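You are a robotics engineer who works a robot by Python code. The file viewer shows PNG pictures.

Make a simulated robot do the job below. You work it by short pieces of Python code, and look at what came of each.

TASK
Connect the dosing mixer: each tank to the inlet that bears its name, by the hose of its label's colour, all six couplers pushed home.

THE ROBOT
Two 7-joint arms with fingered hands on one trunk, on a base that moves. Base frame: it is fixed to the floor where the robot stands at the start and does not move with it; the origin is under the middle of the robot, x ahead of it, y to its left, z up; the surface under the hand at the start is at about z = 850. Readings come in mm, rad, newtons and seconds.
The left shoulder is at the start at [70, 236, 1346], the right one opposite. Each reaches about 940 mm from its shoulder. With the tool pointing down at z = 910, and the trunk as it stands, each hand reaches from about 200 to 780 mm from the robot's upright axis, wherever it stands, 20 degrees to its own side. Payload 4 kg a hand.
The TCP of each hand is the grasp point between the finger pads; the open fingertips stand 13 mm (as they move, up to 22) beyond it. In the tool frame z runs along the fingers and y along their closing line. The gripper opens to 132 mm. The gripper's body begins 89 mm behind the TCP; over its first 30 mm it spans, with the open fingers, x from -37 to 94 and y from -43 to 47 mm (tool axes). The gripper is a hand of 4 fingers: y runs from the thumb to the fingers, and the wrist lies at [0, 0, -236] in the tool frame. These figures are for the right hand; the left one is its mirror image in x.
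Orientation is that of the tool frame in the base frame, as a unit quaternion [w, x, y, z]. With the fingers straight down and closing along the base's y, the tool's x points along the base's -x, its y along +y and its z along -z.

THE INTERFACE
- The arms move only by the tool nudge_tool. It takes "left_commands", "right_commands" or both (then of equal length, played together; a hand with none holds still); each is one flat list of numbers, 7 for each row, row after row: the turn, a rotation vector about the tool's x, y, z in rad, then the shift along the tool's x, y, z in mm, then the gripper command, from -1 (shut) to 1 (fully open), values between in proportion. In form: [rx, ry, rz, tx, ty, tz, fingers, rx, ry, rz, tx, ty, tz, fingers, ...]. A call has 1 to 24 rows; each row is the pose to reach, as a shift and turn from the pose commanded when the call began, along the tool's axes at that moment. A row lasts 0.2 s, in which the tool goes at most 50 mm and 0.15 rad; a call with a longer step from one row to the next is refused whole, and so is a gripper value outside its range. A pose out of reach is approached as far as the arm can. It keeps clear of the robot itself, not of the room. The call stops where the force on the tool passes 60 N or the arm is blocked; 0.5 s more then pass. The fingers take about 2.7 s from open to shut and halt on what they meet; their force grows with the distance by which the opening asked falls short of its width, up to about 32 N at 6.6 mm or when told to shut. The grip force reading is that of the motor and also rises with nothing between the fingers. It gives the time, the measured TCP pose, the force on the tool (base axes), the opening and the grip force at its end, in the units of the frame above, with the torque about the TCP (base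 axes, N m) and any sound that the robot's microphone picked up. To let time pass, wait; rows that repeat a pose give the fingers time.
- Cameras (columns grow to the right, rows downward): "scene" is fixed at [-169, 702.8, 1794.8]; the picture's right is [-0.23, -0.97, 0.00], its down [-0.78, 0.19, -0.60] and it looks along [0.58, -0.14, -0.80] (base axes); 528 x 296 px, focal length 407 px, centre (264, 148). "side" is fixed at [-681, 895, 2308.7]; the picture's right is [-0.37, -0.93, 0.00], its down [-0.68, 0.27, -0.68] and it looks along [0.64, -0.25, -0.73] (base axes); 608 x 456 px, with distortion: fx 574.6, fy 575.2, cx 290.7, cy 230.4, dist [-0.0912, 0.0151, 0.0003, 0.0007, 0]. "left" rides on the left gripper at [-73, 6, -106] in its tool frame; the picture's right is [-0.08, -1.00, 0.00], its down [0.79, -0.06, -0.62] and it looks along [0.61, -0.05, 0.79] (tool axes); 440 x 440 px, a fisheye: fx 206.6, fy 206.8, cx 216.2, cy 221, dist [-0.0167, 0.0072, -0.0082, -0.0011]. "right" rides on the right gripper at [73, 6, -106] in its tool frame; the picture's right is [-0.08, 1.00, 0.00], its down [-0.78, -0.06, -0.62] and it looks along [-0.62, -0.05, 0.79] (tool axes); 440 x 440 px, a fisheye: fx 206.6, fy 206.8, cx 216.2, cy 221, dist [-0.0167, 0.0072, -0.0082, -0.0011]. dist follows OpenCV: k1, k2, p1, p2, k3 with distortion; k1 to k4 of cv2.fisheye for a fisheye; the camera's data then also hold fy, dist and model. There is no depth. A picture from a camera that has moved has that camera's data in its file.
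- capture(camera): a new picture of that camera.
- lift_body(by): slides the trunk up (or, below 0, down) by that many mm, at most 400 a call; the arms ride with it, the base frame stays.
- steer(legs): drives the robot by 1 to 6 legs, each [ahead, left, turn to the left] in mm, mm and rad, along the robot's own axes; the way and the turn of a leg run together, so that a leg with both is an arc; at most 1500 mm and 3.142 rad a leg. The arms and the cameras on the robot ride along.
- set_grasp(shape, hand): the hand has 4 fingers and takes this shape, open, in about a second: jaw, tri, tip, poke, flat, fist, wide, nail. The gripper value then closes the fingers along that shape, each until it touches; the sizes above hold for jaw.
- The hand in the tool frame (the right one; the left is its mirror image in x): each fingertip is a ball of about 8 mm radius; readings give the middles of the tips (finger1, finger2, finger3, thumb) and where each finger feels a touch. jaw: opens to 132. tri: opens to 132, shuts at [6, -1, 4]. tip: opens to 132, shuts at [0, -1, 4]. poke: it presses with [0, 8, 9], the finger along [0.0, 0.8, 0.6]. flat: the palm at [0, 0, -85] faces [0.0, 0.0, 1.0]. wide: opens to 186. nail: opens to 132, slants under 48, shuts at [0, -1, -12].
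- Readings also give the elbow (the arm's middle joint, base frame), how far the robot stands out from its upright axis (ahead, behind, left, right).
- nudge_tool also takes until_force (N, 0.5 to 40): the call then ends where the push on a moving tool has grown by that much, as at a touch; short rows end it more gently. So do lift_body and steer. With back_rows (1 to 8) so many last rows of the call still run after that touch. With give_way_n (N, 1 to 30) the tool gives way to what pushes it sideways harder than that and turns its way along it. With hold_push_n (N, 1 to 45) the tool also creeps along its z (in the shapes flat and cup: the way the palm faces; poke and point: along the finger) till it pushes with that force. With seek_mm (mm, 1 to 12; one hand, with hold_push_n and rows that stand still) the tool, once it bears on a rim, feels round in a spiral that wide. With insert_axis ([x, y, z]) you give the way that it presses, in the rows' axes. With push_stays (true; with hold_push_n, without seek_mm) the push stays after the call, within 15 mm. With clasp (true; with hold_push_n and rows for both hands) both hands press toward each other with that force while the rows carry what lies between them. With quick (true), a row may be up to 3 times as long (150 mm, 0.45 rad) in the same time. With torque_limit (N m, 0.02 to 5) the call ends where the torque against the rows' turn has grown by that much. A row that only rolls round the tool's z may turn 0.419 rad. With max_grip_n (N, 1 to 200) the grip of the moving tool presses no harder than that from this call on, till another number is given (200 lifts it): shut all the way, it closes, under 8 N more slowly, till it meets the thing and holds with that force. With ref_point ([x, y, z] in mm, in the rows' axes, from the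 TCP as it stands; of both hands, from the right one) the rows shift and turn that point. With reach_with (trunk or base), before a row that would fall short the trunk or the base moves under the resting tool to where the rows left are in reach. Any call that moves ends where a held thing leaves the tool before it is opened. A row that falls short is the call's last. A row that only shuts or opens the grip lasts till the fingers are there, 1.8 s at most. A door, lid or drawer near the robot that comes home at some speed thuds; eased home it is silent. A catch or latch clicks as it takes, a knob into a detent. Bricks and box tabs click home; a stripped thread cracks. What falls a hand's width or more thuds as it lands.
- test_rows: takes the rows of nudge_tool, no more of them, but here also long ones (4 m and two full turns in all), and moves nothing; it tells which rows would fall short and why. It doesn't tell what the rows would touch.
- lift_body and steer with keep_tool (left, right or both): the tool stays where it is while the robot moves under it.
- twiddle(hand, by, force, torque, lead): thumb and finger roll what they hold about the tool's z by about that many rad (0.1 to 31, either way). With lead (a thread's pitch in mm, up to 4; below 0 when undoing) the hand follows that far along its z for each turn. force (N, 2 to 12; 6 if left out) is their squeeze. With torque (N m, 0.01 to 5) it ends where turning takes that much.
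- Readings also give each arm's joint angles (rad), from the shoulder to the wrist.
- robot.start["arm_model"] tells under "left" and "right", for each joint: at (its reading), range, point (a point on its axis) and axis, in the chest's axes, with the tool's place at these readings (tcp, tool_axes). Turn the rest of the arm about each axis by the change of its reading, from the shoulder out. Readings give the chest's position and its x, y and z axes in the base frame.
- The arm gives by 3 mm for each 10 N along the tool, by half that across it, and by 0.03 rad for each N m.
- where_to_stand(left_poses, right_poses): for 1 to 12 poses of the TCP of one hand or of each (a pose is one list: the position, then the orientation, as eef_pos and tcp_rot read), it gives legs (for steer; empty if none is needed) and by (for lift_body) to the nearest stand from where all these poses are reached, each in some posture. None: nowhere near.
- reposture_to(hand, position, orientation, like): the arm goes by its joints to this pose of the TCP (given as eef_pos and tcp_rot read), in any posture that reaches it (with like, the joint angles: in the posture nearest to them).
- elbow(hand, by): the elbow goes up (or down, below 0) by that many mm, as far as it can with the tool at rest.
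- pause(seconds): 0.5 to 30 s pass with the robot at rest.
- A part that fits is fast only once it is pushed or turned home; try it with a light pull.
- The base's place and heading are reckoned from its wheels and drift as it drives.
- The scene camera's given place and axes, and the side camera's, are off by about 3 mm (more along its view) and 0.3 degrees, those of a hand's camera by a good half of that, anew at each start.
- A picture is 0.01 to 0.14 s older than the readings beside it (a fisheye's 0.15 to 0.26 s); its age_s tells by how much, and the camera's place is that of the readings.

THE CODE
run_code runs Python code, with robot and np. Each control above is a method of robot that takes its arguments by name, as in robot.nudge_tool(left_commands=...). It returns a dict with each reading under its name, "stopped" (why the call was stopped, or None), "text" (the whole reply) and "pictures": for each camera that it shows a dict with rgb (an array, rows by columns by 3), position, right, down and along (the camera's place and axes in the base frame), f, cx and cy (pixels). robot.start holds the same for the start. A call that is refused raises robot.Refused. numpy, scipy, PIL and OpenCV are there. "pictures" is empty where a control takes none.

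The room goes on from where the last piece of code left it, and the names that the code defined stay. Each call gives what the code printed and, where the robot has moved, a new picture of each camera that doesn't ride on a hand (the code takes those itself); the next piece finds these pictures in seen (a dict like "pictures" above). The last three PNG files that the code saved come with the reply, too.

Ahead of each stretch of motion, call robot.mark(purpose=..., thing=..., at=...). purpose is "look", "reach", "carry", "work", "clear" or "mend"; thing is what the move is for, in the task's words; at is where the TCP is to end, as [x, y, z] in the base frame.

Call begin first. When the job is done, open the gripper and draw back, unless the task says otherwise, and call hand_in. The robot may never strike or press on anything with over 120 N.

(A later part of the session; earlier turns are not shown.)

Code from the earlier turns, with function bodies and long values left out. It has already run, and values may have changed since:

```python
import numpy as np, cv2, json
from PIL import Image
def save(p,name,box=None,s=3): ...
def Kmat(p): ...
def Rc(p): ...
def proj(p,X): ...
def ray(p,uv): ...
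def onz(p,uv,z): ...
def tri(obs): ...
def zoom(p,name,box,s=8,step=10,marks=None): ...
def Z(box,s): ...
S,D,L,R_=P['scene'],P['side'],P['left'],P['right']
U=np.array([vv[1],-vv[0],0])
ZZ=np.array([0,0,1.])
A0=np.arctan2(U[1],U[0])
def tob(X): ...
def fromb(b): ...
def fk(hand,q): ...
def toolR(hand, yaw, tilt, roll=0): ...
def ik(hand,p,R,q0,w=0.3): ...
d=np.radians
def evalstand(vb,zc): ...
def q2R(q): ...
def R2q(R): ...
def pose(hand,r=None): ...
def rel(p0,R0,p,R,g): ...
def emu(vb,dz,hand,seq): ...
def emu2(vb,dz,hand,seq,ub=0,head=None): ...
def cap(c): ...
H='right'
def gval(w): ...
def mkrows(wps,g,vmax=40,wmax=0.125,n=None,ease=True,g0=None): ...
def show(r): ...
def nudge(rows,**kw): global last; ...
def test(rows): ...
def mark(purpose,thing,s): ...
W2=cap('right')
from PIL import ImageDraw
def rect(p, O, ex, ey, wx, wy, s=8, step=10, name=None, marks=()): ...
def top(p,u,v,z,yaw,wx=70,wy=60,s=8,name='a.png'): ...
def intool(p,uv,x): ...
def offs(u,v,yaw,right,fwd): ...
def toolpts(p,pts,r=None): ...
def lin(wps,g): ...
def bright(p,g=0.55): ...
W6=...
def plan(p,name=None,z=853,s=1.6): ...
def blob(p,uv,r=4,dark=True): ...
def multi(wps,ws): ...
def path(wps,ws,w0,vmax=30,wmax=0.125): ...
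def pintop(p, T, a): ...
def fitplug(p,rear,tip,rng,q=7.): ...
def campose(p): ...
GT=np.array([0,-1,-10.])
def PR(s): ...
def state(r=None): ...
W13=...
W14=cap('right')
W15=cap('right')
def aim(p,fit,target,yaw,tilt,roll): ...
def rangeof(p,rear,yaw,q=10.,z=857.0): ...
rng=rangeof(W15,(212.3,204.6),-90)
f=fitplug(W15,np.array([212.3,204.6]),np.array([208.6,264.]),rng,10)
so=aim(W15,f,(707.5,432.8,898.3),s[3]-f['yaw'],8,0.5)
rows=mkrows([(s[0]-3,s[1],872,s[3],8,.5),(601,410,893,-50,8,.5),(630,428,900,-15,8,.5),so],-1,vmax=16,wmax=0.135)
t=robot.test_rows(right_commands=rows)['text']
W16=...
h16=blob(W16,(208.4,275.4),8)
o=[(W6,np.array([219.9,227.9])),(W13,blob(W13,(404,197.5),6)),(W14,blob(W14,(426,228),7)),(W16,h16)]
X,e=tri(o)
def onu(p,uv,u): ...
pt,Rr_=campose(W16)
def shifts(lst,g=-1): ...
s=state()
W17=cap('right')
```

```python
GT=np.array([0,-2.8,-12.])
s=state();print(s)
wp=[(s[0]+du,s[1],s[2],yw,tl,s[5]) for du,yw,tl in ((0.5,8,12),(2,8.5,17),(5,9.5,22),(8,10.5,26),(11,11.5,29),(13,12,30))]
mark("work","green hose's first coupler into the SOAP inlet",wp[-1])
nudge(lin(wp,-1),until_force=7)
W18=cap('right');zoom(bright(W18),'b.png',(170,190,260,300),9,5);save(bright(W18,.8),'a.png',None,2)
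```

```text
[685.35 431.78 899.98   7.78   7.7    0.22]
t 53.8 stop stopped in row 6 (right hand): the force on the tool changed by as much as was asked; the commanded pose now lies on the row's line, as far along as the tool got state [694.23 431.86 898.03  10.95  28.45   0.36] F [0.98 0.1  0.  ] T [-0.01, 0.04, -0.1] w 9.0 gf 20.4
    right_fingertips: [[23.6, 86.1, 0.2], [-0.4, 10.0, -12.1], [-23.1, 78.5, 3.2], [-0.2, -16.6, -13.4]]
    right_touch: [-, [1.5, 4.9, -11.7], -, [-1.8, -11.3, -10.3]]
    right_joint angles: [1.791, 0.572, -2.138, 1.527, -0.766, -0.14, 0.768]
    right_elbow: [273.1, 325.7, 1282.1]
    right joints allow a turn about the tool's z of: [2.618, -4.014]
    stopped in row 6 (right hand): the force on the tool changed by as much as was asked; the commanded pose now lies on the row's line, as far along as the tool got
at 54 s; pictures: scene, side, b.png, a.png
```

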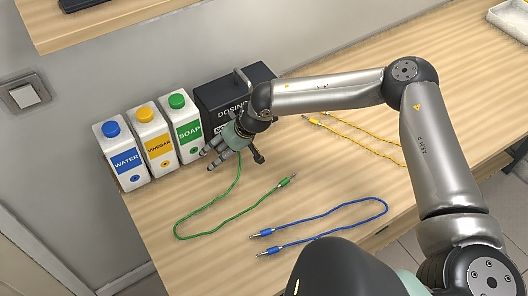

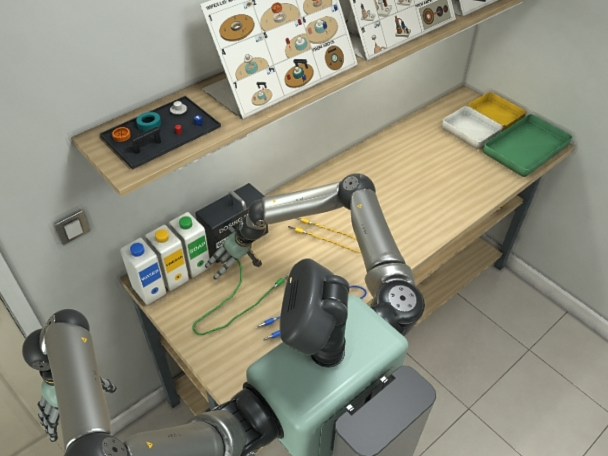

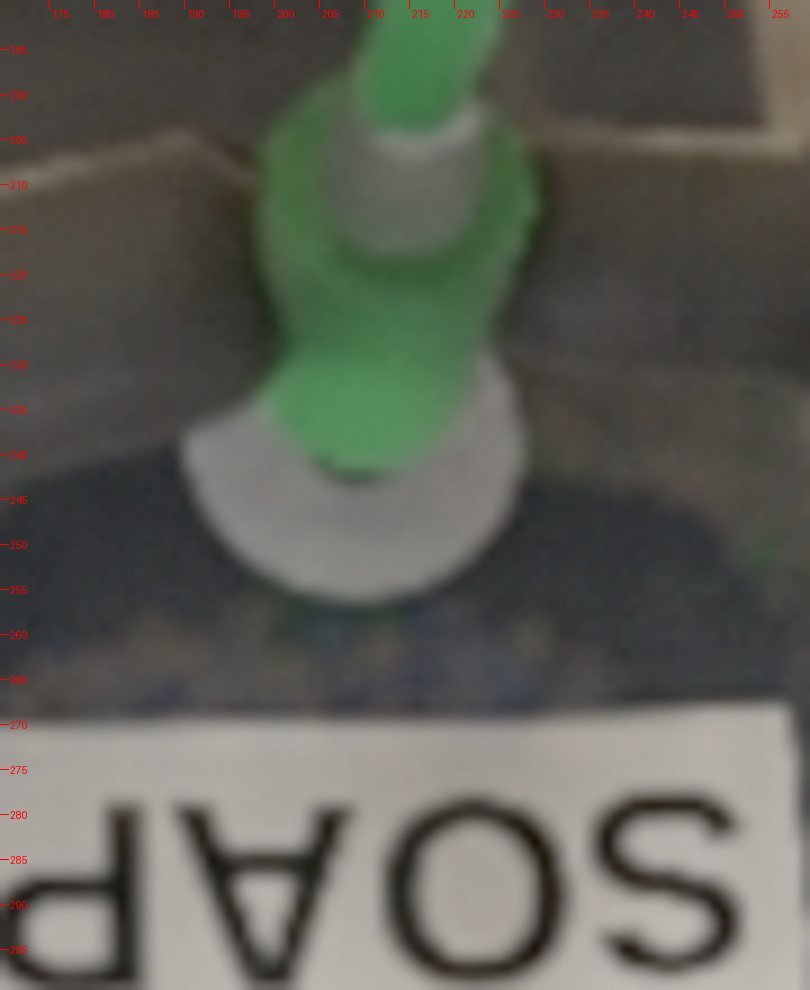

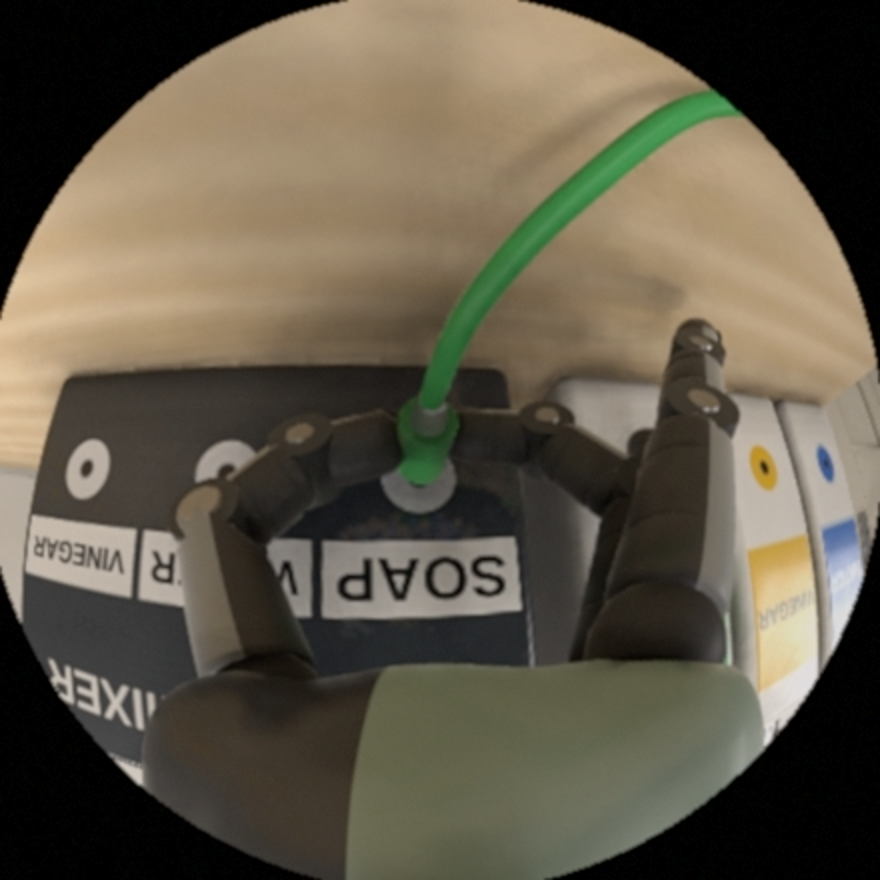

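```python
s=state();mark("work","green hose's first coupler into the SOAP inlet",(s[0]+11,s[1],s[2],s[3],s[4],s[5]))
S2=seen['scene']
r=nudge(shifts([(x,0,0) for x in (1,2.5,4,5.5,7,8.5,10,11.5,13,14.5)]),until_force=18,max_grip_n=32)
print(r['text'][-400:])
W19=cap('right');zoom(bright(W19),'b.png',(170,190,260,300),9,5);save(bright(W19,.8),'a.png',None,2)
def side2(p,q,box,s,name):
    a1=zoom(p,None,box,s);a2=zoom(q,None,box,s);im=Image.new('RGB',(a1.width*2,a1.height));im.paste(a1,(0,0));im.paste(a2,(a1.width,0));im.save(name)
side2(S2,cap('scene'),(160,55,290,185),5.5,'c.png')
```

```text
t 56.1 stop stopped in row 9 (right hand): the force on the tool changed by as much as was asked; the commanded pose now lies on the row's line, as far along as the tool got state [695.54 430.83 898.19  11.23  28.85   0.43] F [-4.42 -0.96  0.5 ] T [0.0, 0.05, -0.24] w 7.2 gf 31.9
    right_fingertips: [[23.6, 86.1, 0.2], [-0.4, 10.0, -12.1], [-23.1, 78.5, 3.2], [-0.4, -15.8, -13.3]]
    right_touch: [-, [0.1, 5.9, -13.1], -, [-2.6, -9.8, -10.5]]
    right_joint angles: [1.782, 0.576, -2.131, 1.524, -0.761, -0.148, 0.757]
    right_elbow: [276.0, 324.7, 1280.9]
    right joints allow a turn about the tool's z of: [2.618, -4.014]
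    stopped in row 9 (right hand): the force on the tool changed by as much as was asked; the commanded pose now lies on the row's line, as far along as the tool got
n, up): [-709.0, 231.0]
robot x, y, heading: [-204.2, 587.8, 0.323]
stands out: [727.0, 288.0, 545.0, 486.0]
chest position: [-200.8, 591.5, 1230.3]
chest axes: [[0.9493, 0.3144, -0.0022], [-0.3144, 0.9493, -0.0004], [0.002, 0.0011, 1.0]]
stopped in row 9 (right hand): the force on the tool changed by as much as was asked; the commanded pose now lies on the row's line, as far along as the tool got
at 56 s; pictures: scene, side, b.png, a.png, c.png
```

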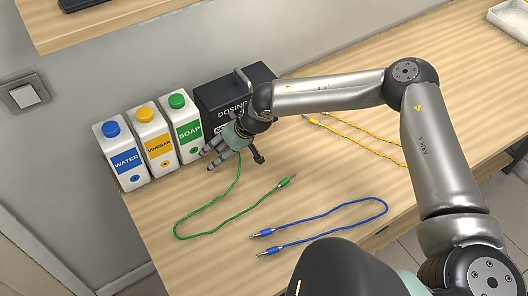

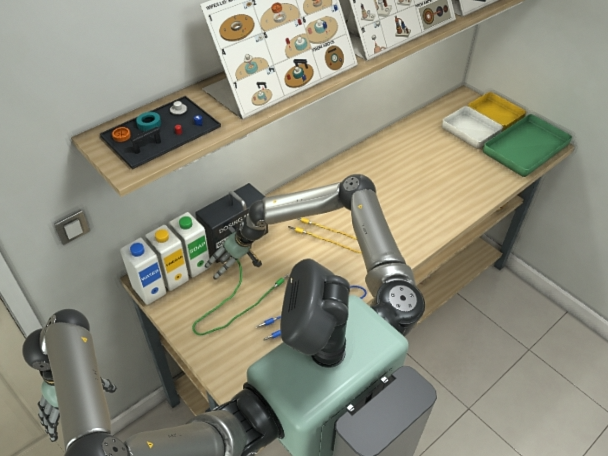

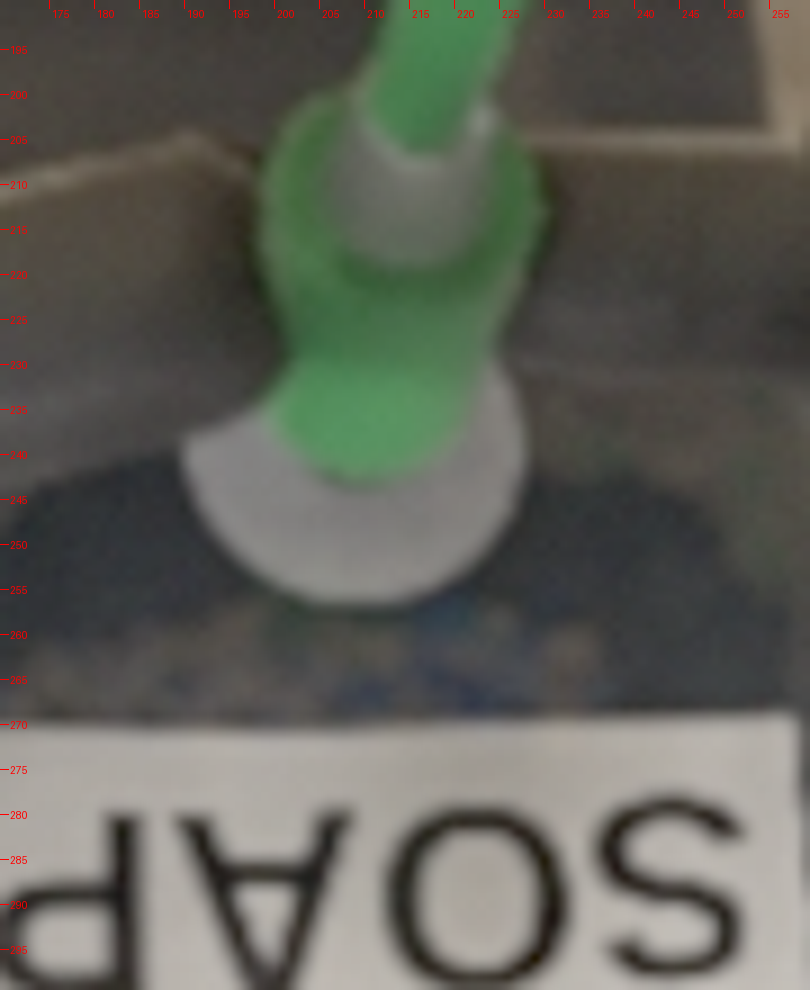

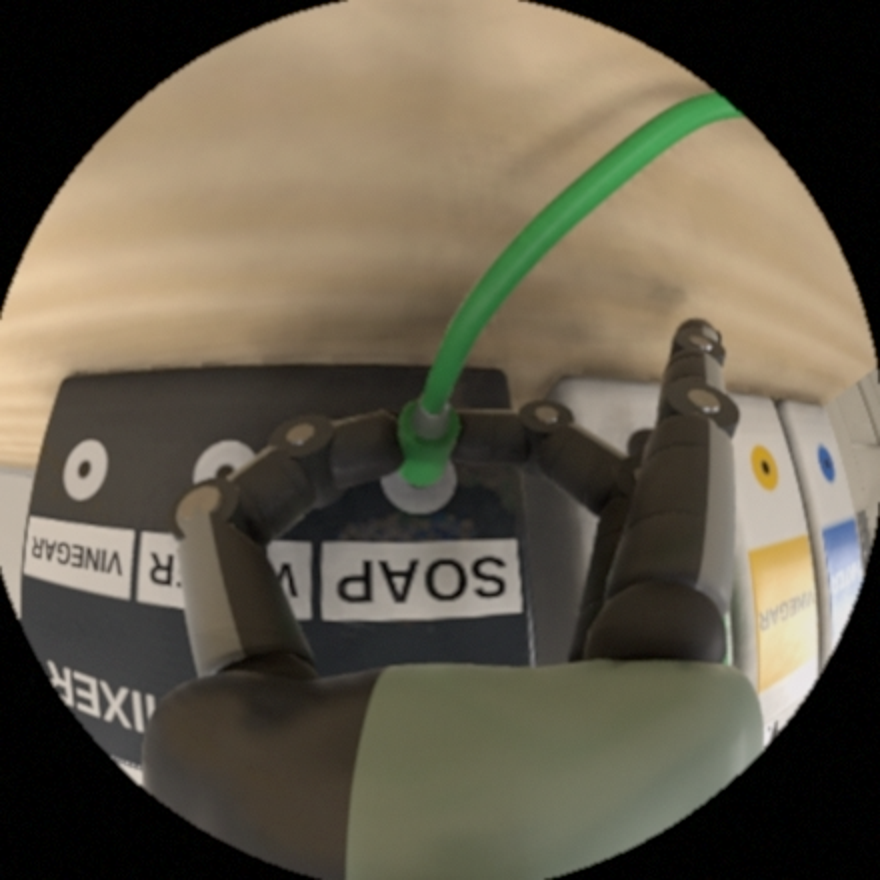

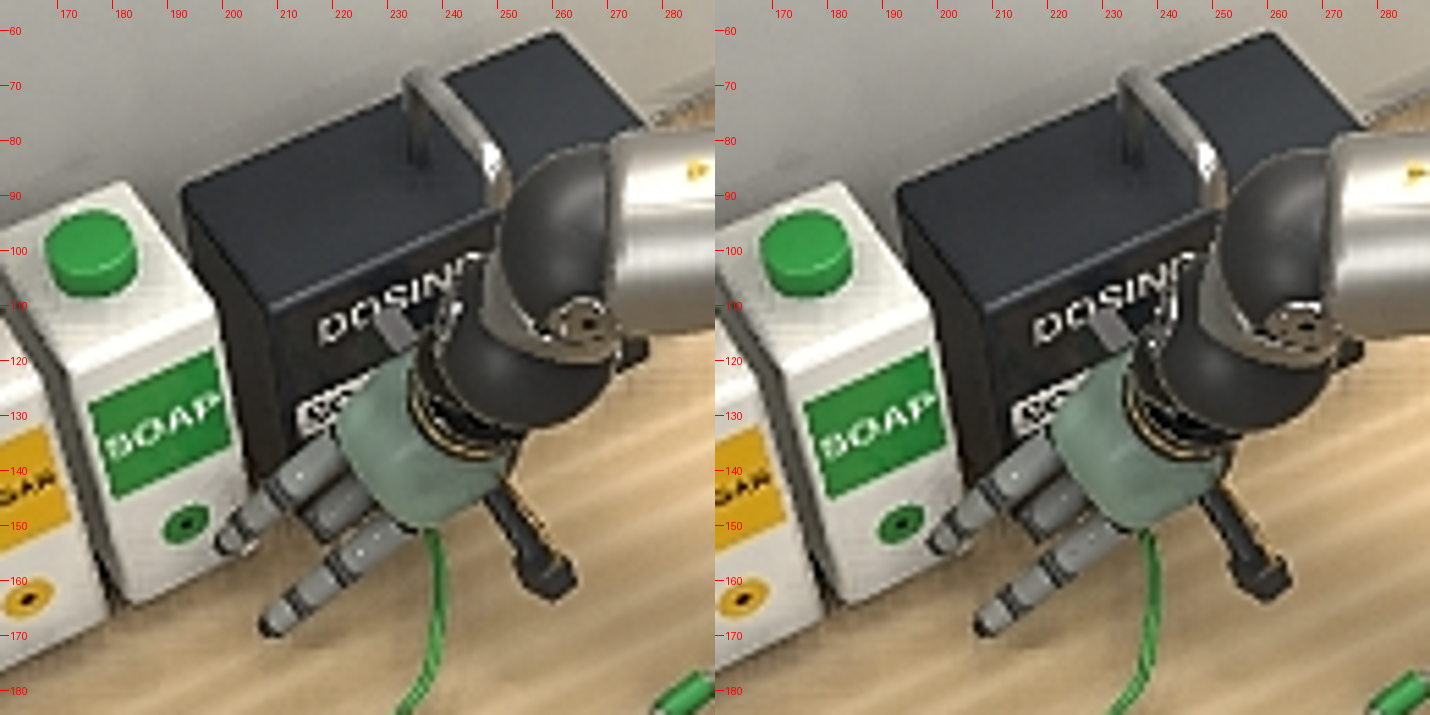

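```python
def circ(p,C,a,r,n=40):
    a=fromb(a);e1=np.cross(a,ZZ);e1/=np.linalg.norm(e1);e2=np.cross(e1,a);t=np.linspace(0,2*np.pi,n,endpoint=False)
    return proj(p,fromb(C)+r*(np.cos(t)[:,None]*e1+np.sin(t)[:,None]*e2))
def over(p,curves,box,s,name=None,g=0.55):
    im=zoom(bright(p,g),None,box,s,5);dr=ImageDraw.Draw(im)
    for c_,col in curves:
        for u,v in c_:
            x=(u-box[0]+.5)*s;y=(v-box[1]+.5)*s;dr.ellipse([x-1.5,y-1.5,x+1.5,y+1.5],fill=col)
    if name: im.save(name)
    return im
for w,uv in ((W16,(208.4,275.3)),(W17,(210.6,257.7)),(W18,(208.8,239.0)),(W19,(209.,239.3))):
    pt,Rr_=campose(w);print('port',onu(w,np.array(uv),723.5),'G',tob(pt+Rr_@GT),'cam',tob(w['position']))
port=onu(W19,np.array([209.,239.3]),723.5)
rear=tob(onz(W19,np.array([214.,213.5]),port[2]));print('rear',rear)
ims=[]
for gap in (7,12):
    F=port-np.array([gap,0,0]);Rr=F-np.array([30,0,0])
    ims.append(over(W19,[(circ(W19,port,(1,0,0),13.3),(255,0,0)),(circ(W19,F,(1,0,0),7.4),(255,255,0)),(circ(W19,Rr,(1,0,0),7.4),(0,255,255))],(180,185,245,265),10))
im=Image.new('RGB',(1300,800));im.paste(ims[0],(0,0));im.paste(ims[1],(650,0));im.save('a.png')
zoom(cap('side'),'b.png',(190,200,290,290),10)
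```

```text
port [723.5  434.58 899.61] G [659.37 433.94 899.87] cam [574.3  430.44 983.5 ]
port [723.5  434.17 898.57] G [684.83 432.84 899.17] cam [599.76 429.39 982.8 ]
port [723.5  432.11 899.15] G [694.65 430.68 897.84] cam [586.22 417.76 946.  ]
port [723.5  432.76 899.58] G [695.81 431.28 897.41] cam [586.98 418.14 944.6 ]
rear [681.57 431.29 899.58]
at 56 s; pictures: a.png, b.png
```

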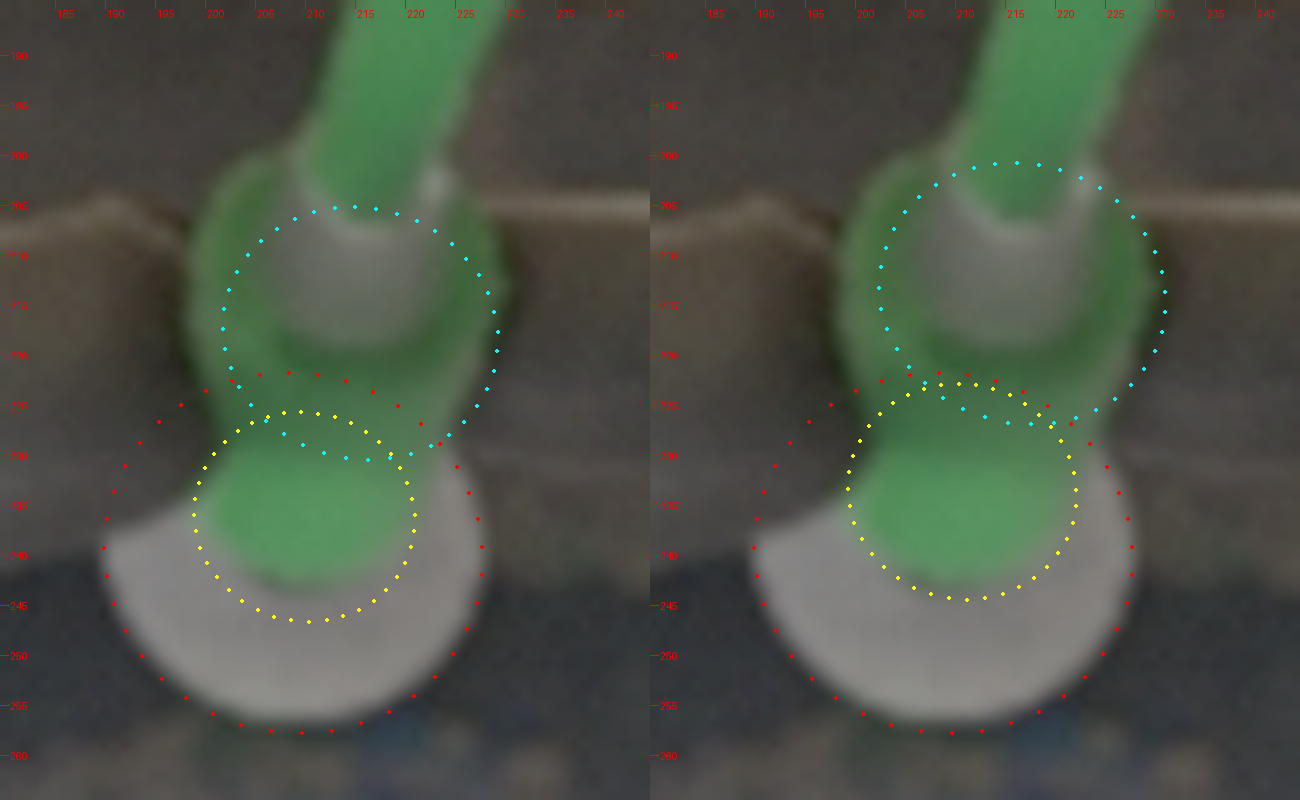

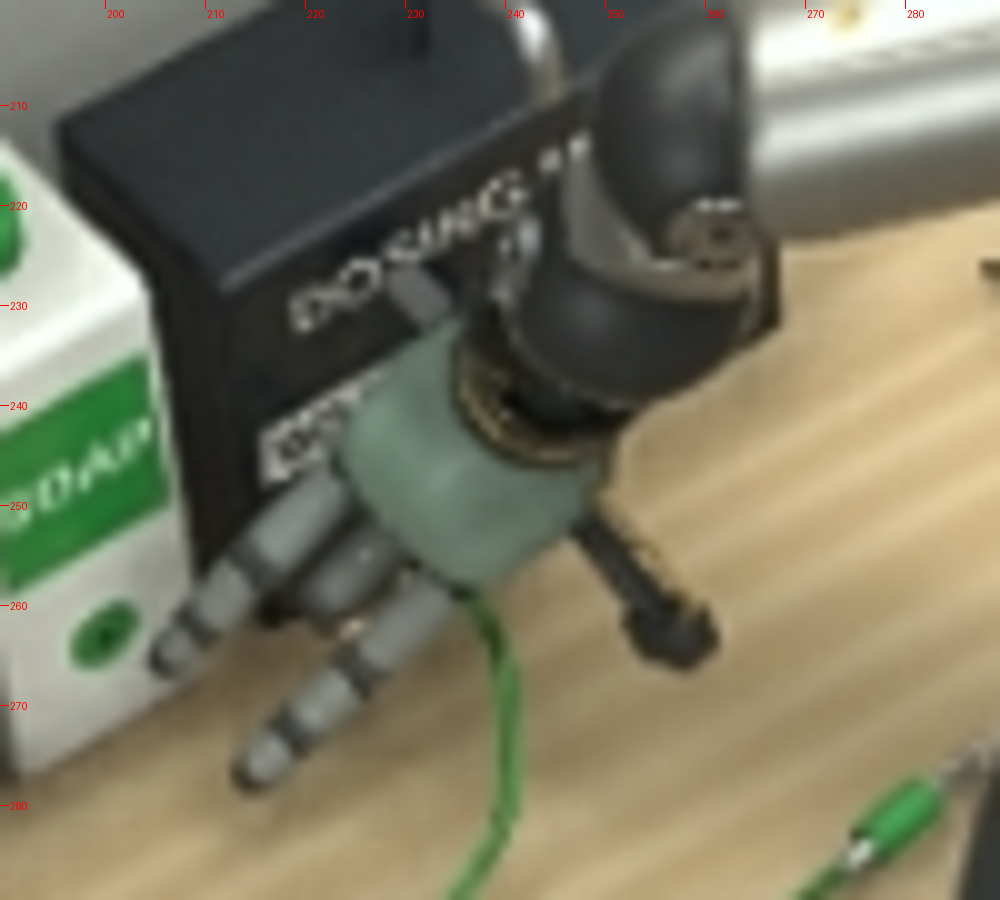

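```python
GT=np.array([0,-2.,-11.])
s=state();print(s)
pz=(433.2,899.3)
wp=[(s[0]-1,s[1]+.5,s[2],s[3],s[4],0),(s[0]-2,pz[0],pz[1],9,28,0),(688,pz[0],pz[1],5,27,0),(678,pz[0],pz[1],1.5,25,0),(672,pz[0],pz[1],0,24,0)]
mark("work","green hose's first coupler, rear shoulder",wp[-1])
nudge([0,0,0,0,0,0,gval(22)]+lin(wp,gval(22)))
W20=cap('right');zoom(bright(W20),'b.png',(170,190,260,300),9,5);save(bright(W20,.8),'a.png',None,2)
zoom(cap('scene'),'c.png',(190,110,270,180),12)
```

```text
[695.86 431.72 897.32  11.23  28.85   0.43]
t 59.1 stop None state [671.92 434.99 901.23   0.49  24.3   -0.16] F [ 0.16  0.16 -0.2 ] T [-0.01, 0.0, 0.0] w 22.5 gf 0.0
    right_fingertips: [[22.8, 98.8, -9.5], [-0.5, 19.7, -11.4], [-23.2, 103.1, -12.5], [-0.2, -20.7, -11.4]]
    right_joint angles: [1.787, 0.524, -2.084, 1.534, -0.946, -0.159, 1.0]
    right_elbow: [281.2, 344.9, 1284.3]
    right joints allow a turn about the tool's z of: [2.269, -4.189]
at 59 s; pictures: scene, side, b.png, a.png, c.png
```

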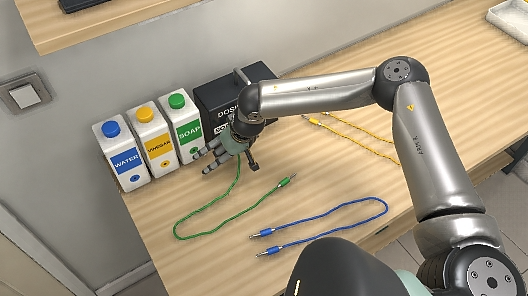

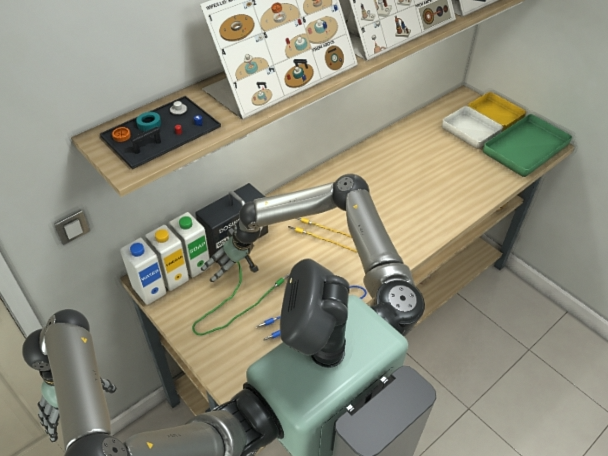

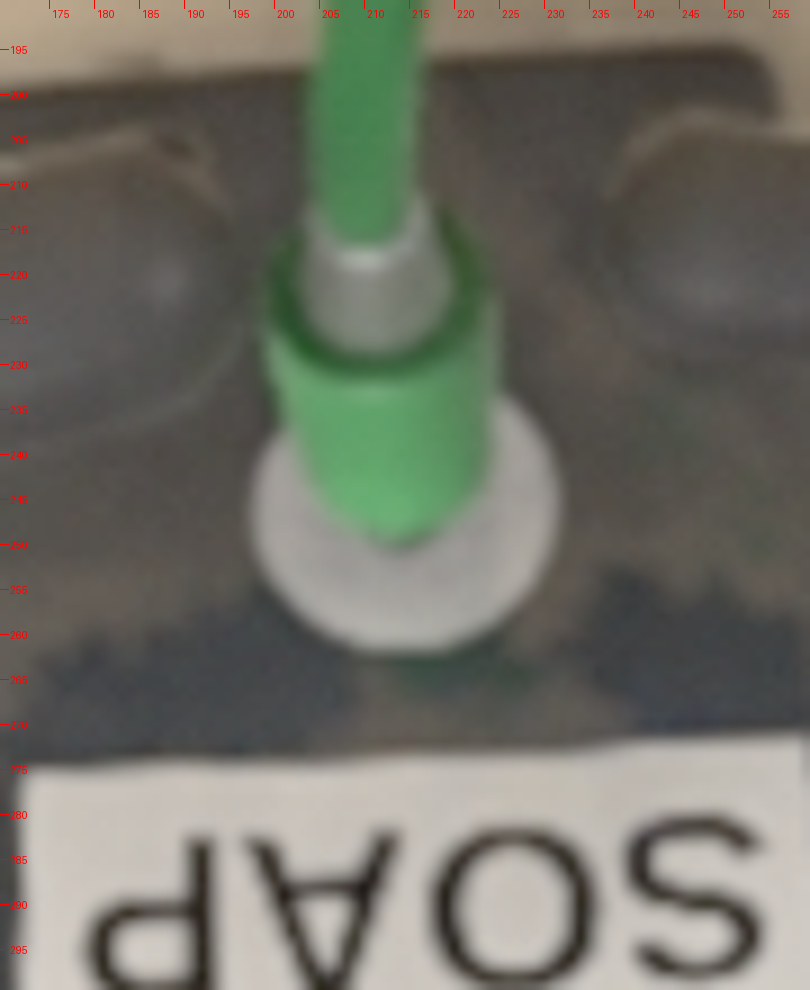

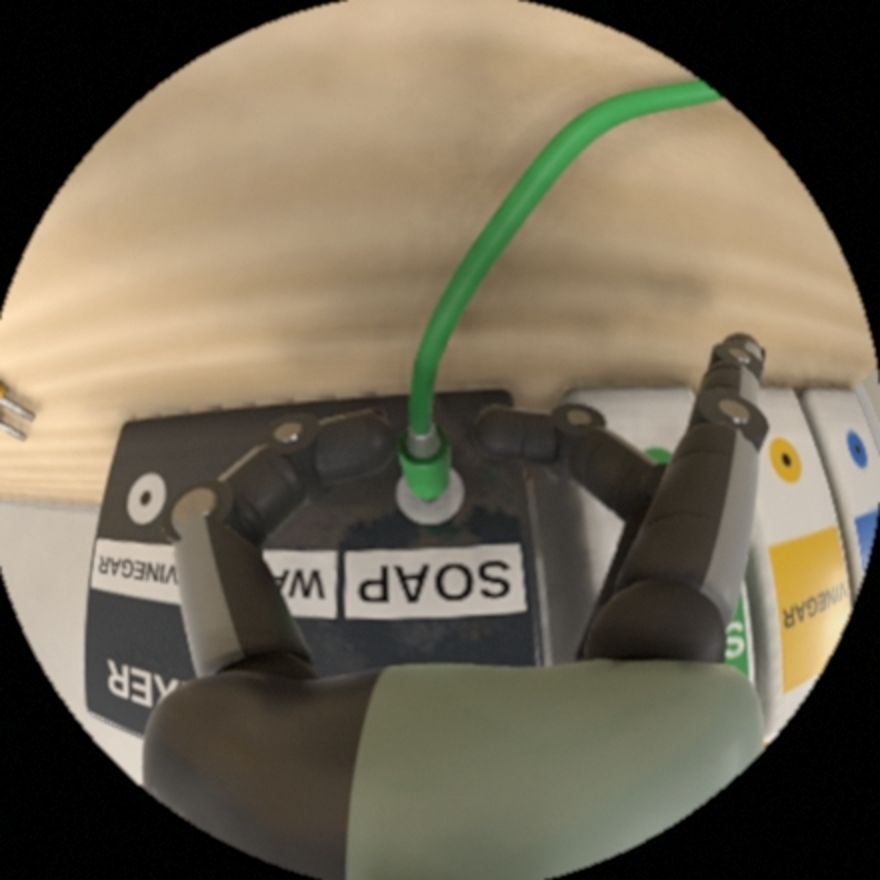

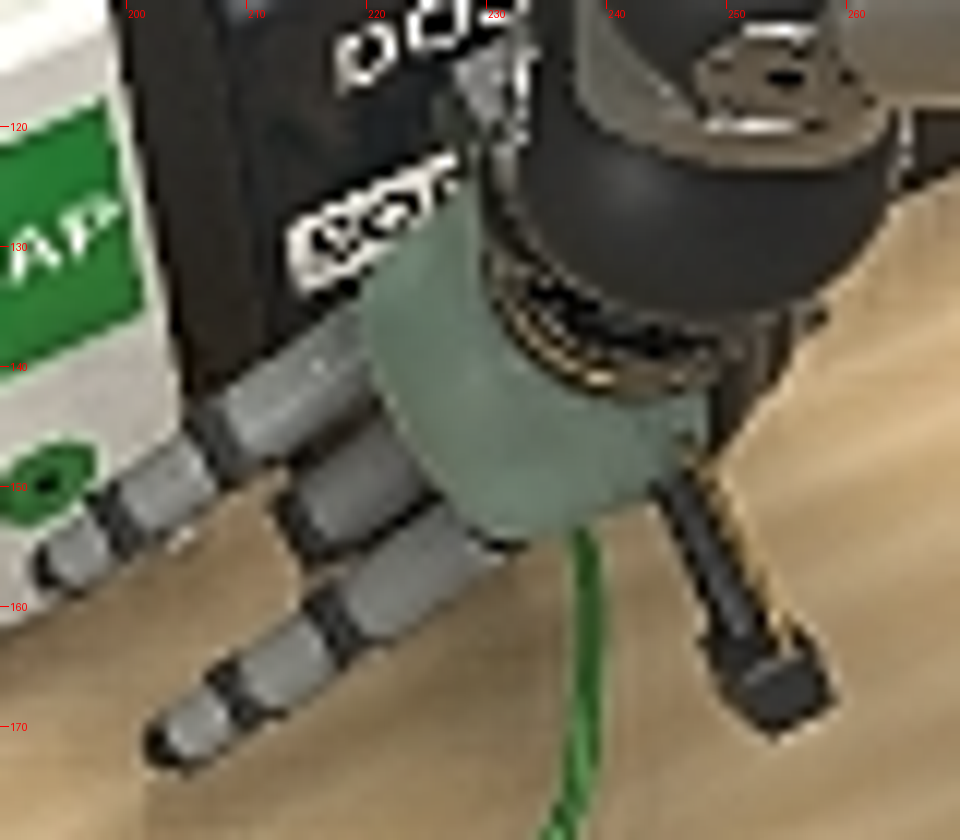

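```python
port=onu(W20,np.array([214.5,246.]),723.5);pt,Rr_=campose(W20);print('port',port,'G',tob(pt+Rr_@GT))
rear=tob(onz(W20,np.array([211.7,221.8]),port[2]));print('rear',rear)
ims=[]
for gap in (12,16):
    F=port-np.array([gap,0,0]);Rr=F-np.array([30,0,0])
    ims.append(over(W20,[(circ(W20,port,(1,0,0),13.3),(255,0,0)),(circ(W20,F,(1,0,0),7.4),(255,255,0)),(circ(W20,Rr,(1,0,0),7.4),(0,255,255))],(180,190,245,270),10))
im=Image.new('RGB',(1300,800));im.paste(ims[0],(0,0));im.paste(ims[1],(650,0));im.save('a.png')
def intool_y(p,uv,y,p0,R0):
    o=R0.T@(p['position']-p0);dd=R0.T@ray(p,np.array(uv,float));return o+dd*(y-o[1])/dd[1]
for y in (-20,0,20): print(y,intool_y(S,(228.5,115),y,*campose(W20)),intool_y(S,(265,130),y,*campose(W2)),intool_y(S,(229,112),y,*campose(W19)))
```

```text
port [723.5  431.97 896.96] G [673.13 434.21 899.74]
rear [681.23 433.23 896.96]
-20 [-79.91 -20.   -51.48] [ -67.92  -20.   -146.72] [-64.63 -20.   -81.91]
0 [ -62.22    0.   -118.75] [ -58.52    0.   -121.12] [ -58.63    0.   -127.51]
20 [ -44.52   20.   -186.02] [-49.11  20.   -95.53] [ -52.63   20.   -173.12]
at 59 s; pictures: a.png
```

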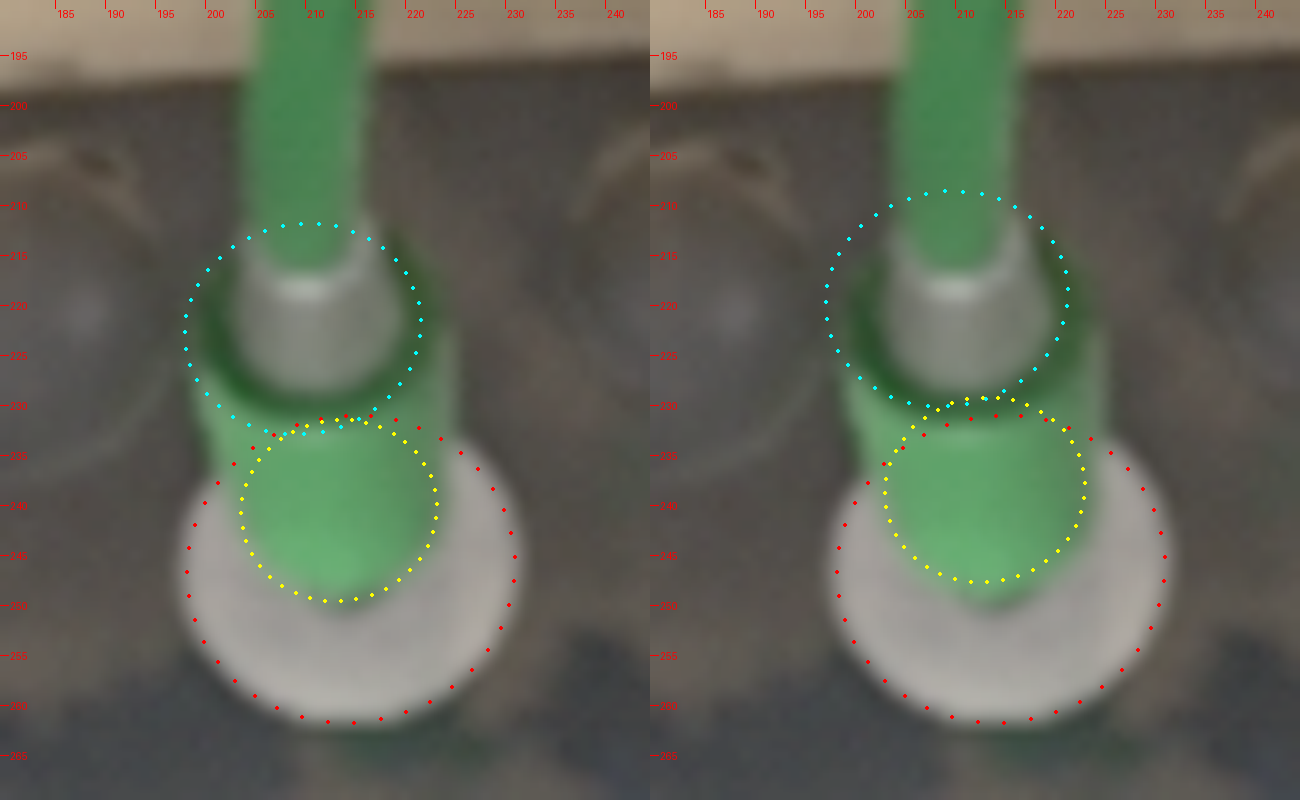

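```python
s=state();mark("work","green hose's first coupler into the SOAP inlet",(s[0]+15,s[1]-1.5,s[2]-1.7,s[3],s[4],s[5]))
nudge(shifts([(1,-1.2,-1.7)],gval(22))+shifts([(1,-1.2,-1.7)]*3),max_grip_n=14)
W21=cap('right');zoom(bright(W21),'b.png',(170,190,260,300),9,5)
```

```text
t 61.4 stop None state [673.37 432.31 898.14   0.5   24.19  -0.15] F [-0.35 -0.41 -0.3 ] T [0.0, 0.0, 0.01] w 2.8 gf 14.2
    right_mean force: [0.35, 0.31, -0.41]
    right_fingertips: [[23.0, 88.7, -0.8], [-0.3, 6.8, -10.9], [-23.0, 86.5, -0.6], [-0.1, -13.1, -13.1]]
    right_touch: [-, [-1.5, 1.6, -11.9], -, [-1.4, -6.2, -13.1]]
    right_joint angles: [1.782, 0.524, -2.086, 1.529, -0.942, -0.159, 0.995]
    right_elbow: [277.9, 341.3, 1280.8]
    right joints allow a turn about the tool's z of: [2.269, -4.189]
at 61 s; pictures: scene, side, b.png
```

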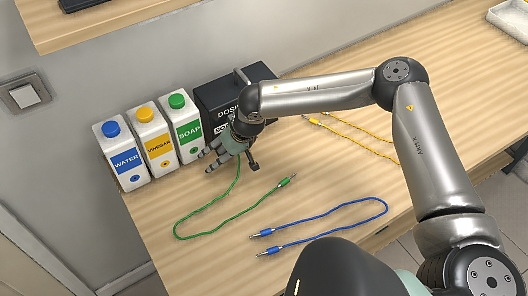

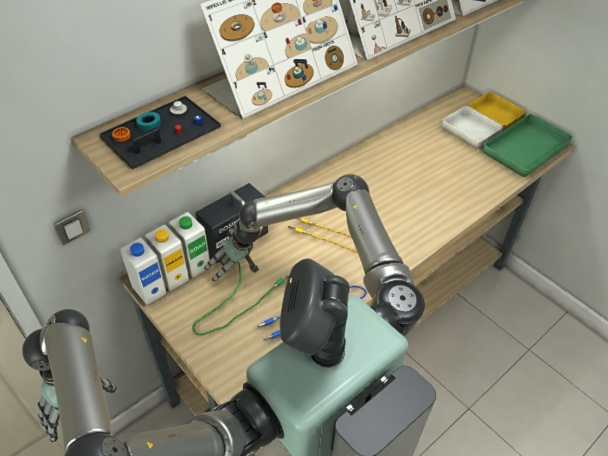

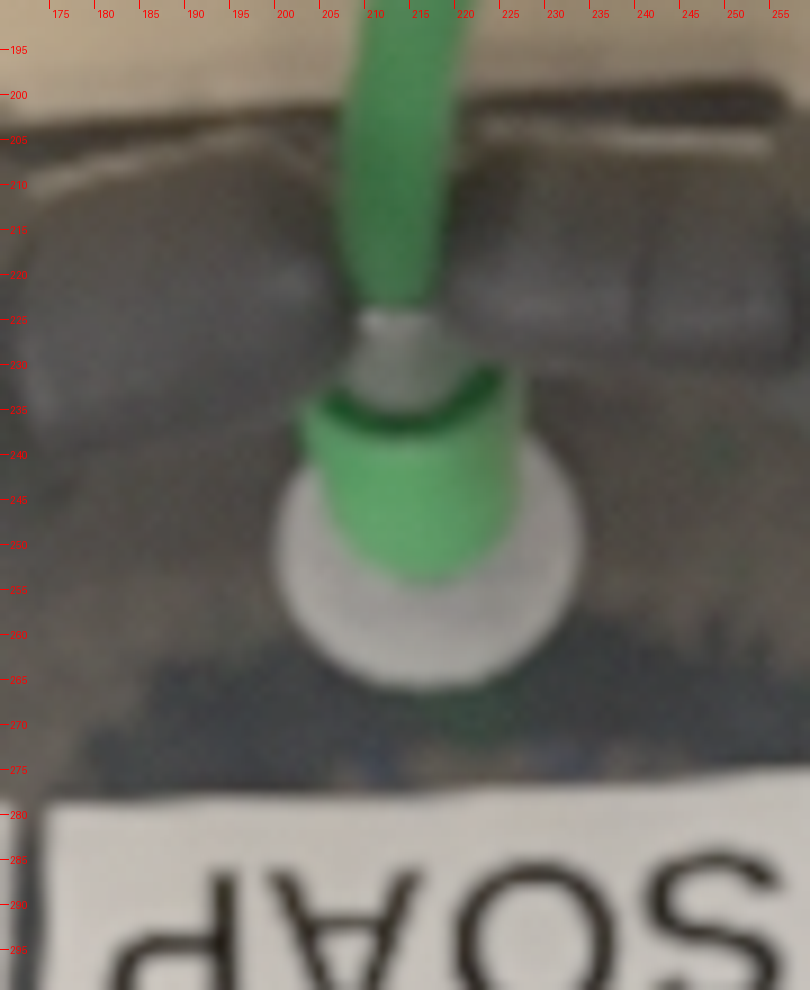

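```python
r=nudge(shifts([(x,0,0) for x in np.arange(2,25,2)]),until_force=25,max_grip_n=20)
W22=cap('right');zoom(bright(W22),'b.png',(170,190,260,300),9,5)
side2(S2,cap('scene'),(160,55,290,185),5.5,'c.png')
```

```text
t 64.1 stop None state [689.84 432.28 894.87   0.46  23.82  -0.31] F [-18.18  -2.1    0.6 ] T [0.1, -0.22, -0.06] w 3.4 gf 20.1
    right_fingertips: [[23.9, 77.8, 4.1], [0.2, 7.3, -12.2], [-23.7, 78.8, 2.0], [0.5, -11.6, -13.9]]
    right_touch: [-, [-1.1, 2.0, -13.3], -, [-1.9, -5.8, -15.1]]
    right_joint angles: [1.761, 0.489, -2.082, 1.436, -0.935, -0.12, 0.951]
    right_elbow: [283.1, 357.8, 1278.6]
    right joints allow a turn about the tool's z of: [2.269, -4.189]
    heard: snap
at 64 s; pictures: scene, side, b.png, c.png
```

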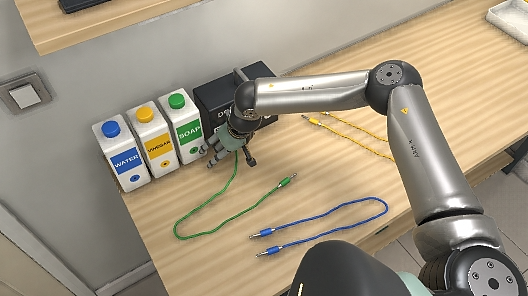

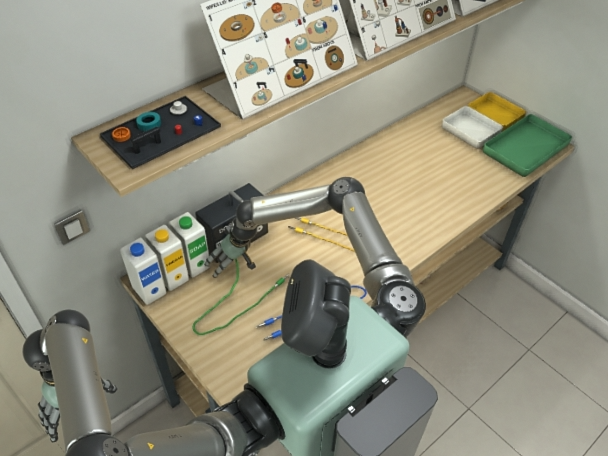

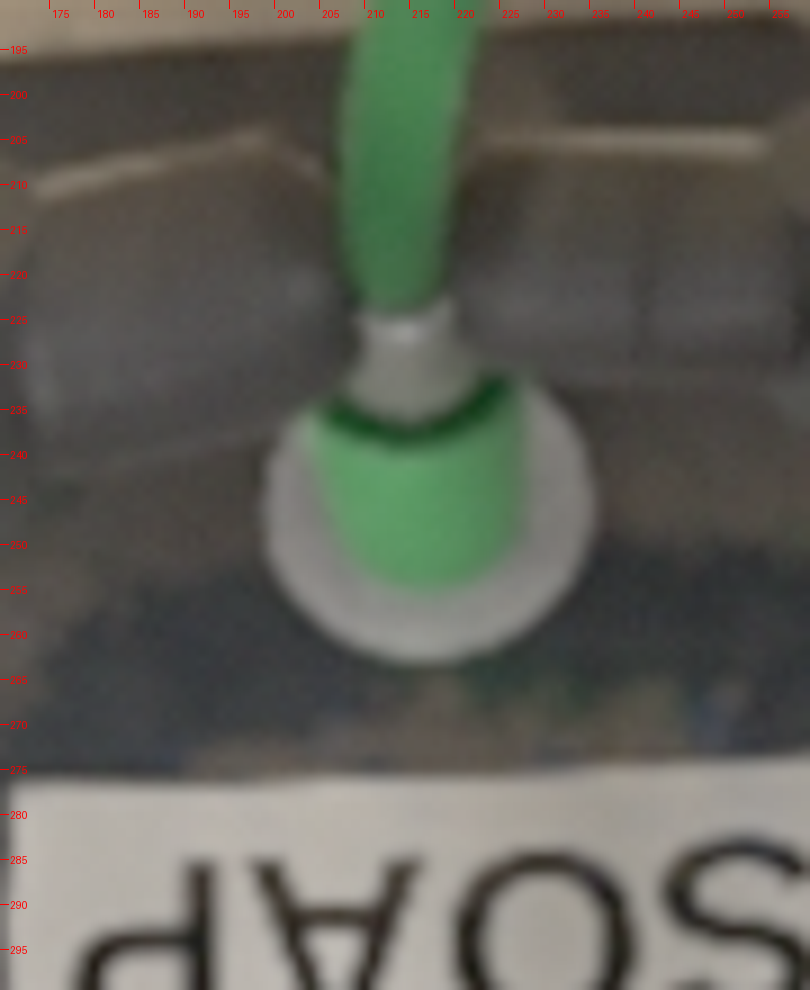

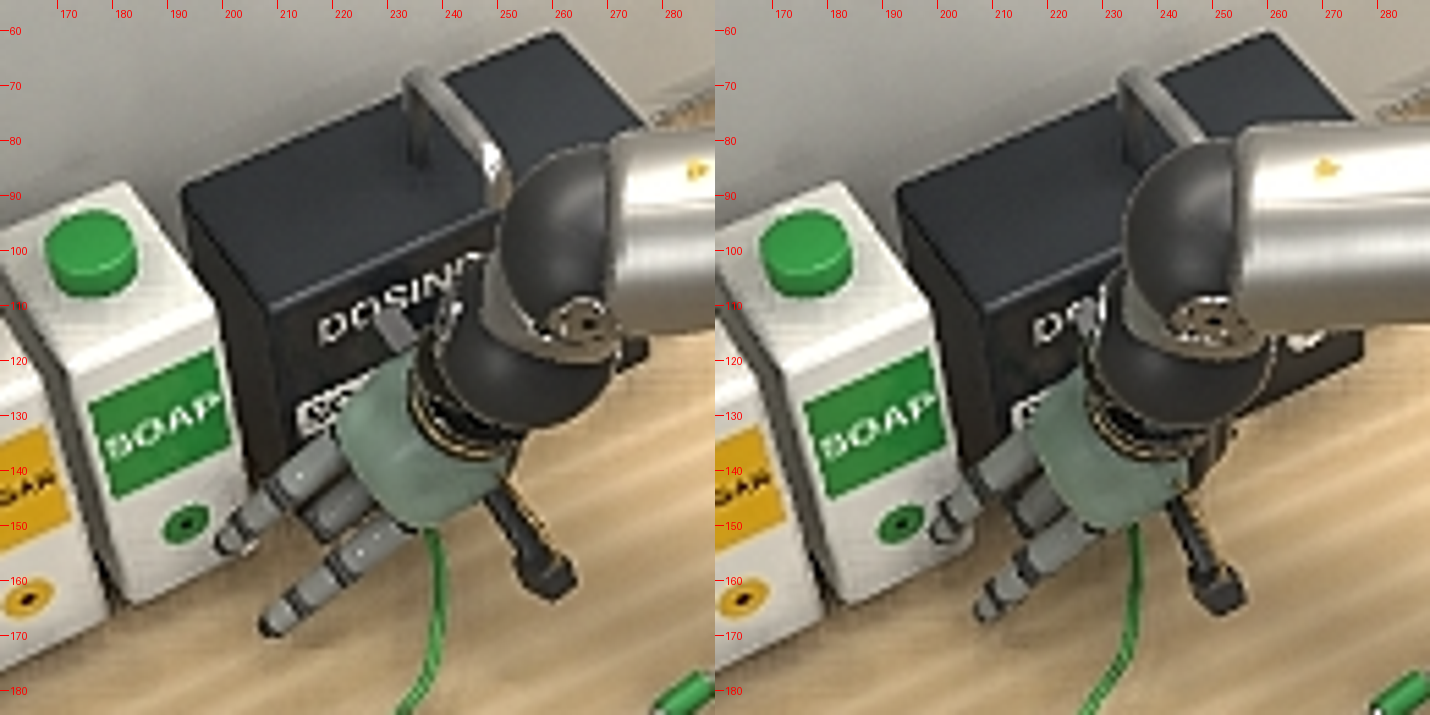

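```python
s=state();mark("work","green hose's first coupler, light pull",(s[0]-3,s[1],s[2]+2,s[3],s[4],s[5]))
r=nudge(shifts([(x,0,0) for x in (-4,-8,-10.5,-10.5)]))
W23=cap('right');zoom(bright(W23),'b.png',(170,190,260,300),9,5)
plan(cap('scene'),'a.png')
```

```text
t 64.9 stop None state [687.89 431.61 896.84   0.5   24.19  -0.15] F [-1.01 -0.82 -0.7 ] T [0.02, -0.03, 0.02] w 2.9 gf 19.7
    right_fingertips: [[23.9, 77.8, 4.1], [0.2, 7.3, -12.2], [-23.7, 78.8, 2.0], [0.3, -11.8, -13.5]]
    right_touch: [-, [-1.3, 2.0, -12.3], -, [-0.9, -5.6, -13.6]]
    right_joint angles: [1.766, 0.504, -2.077, 1.468, -0.939, -0.138, 0.962]
    right_elbow: [280.6, 350.6, 1277.1]
    right joints allow a turn about the tool's z of: [2.269, -4.189]
at 65 s; pictures: scene, side, b.png, a.png
```

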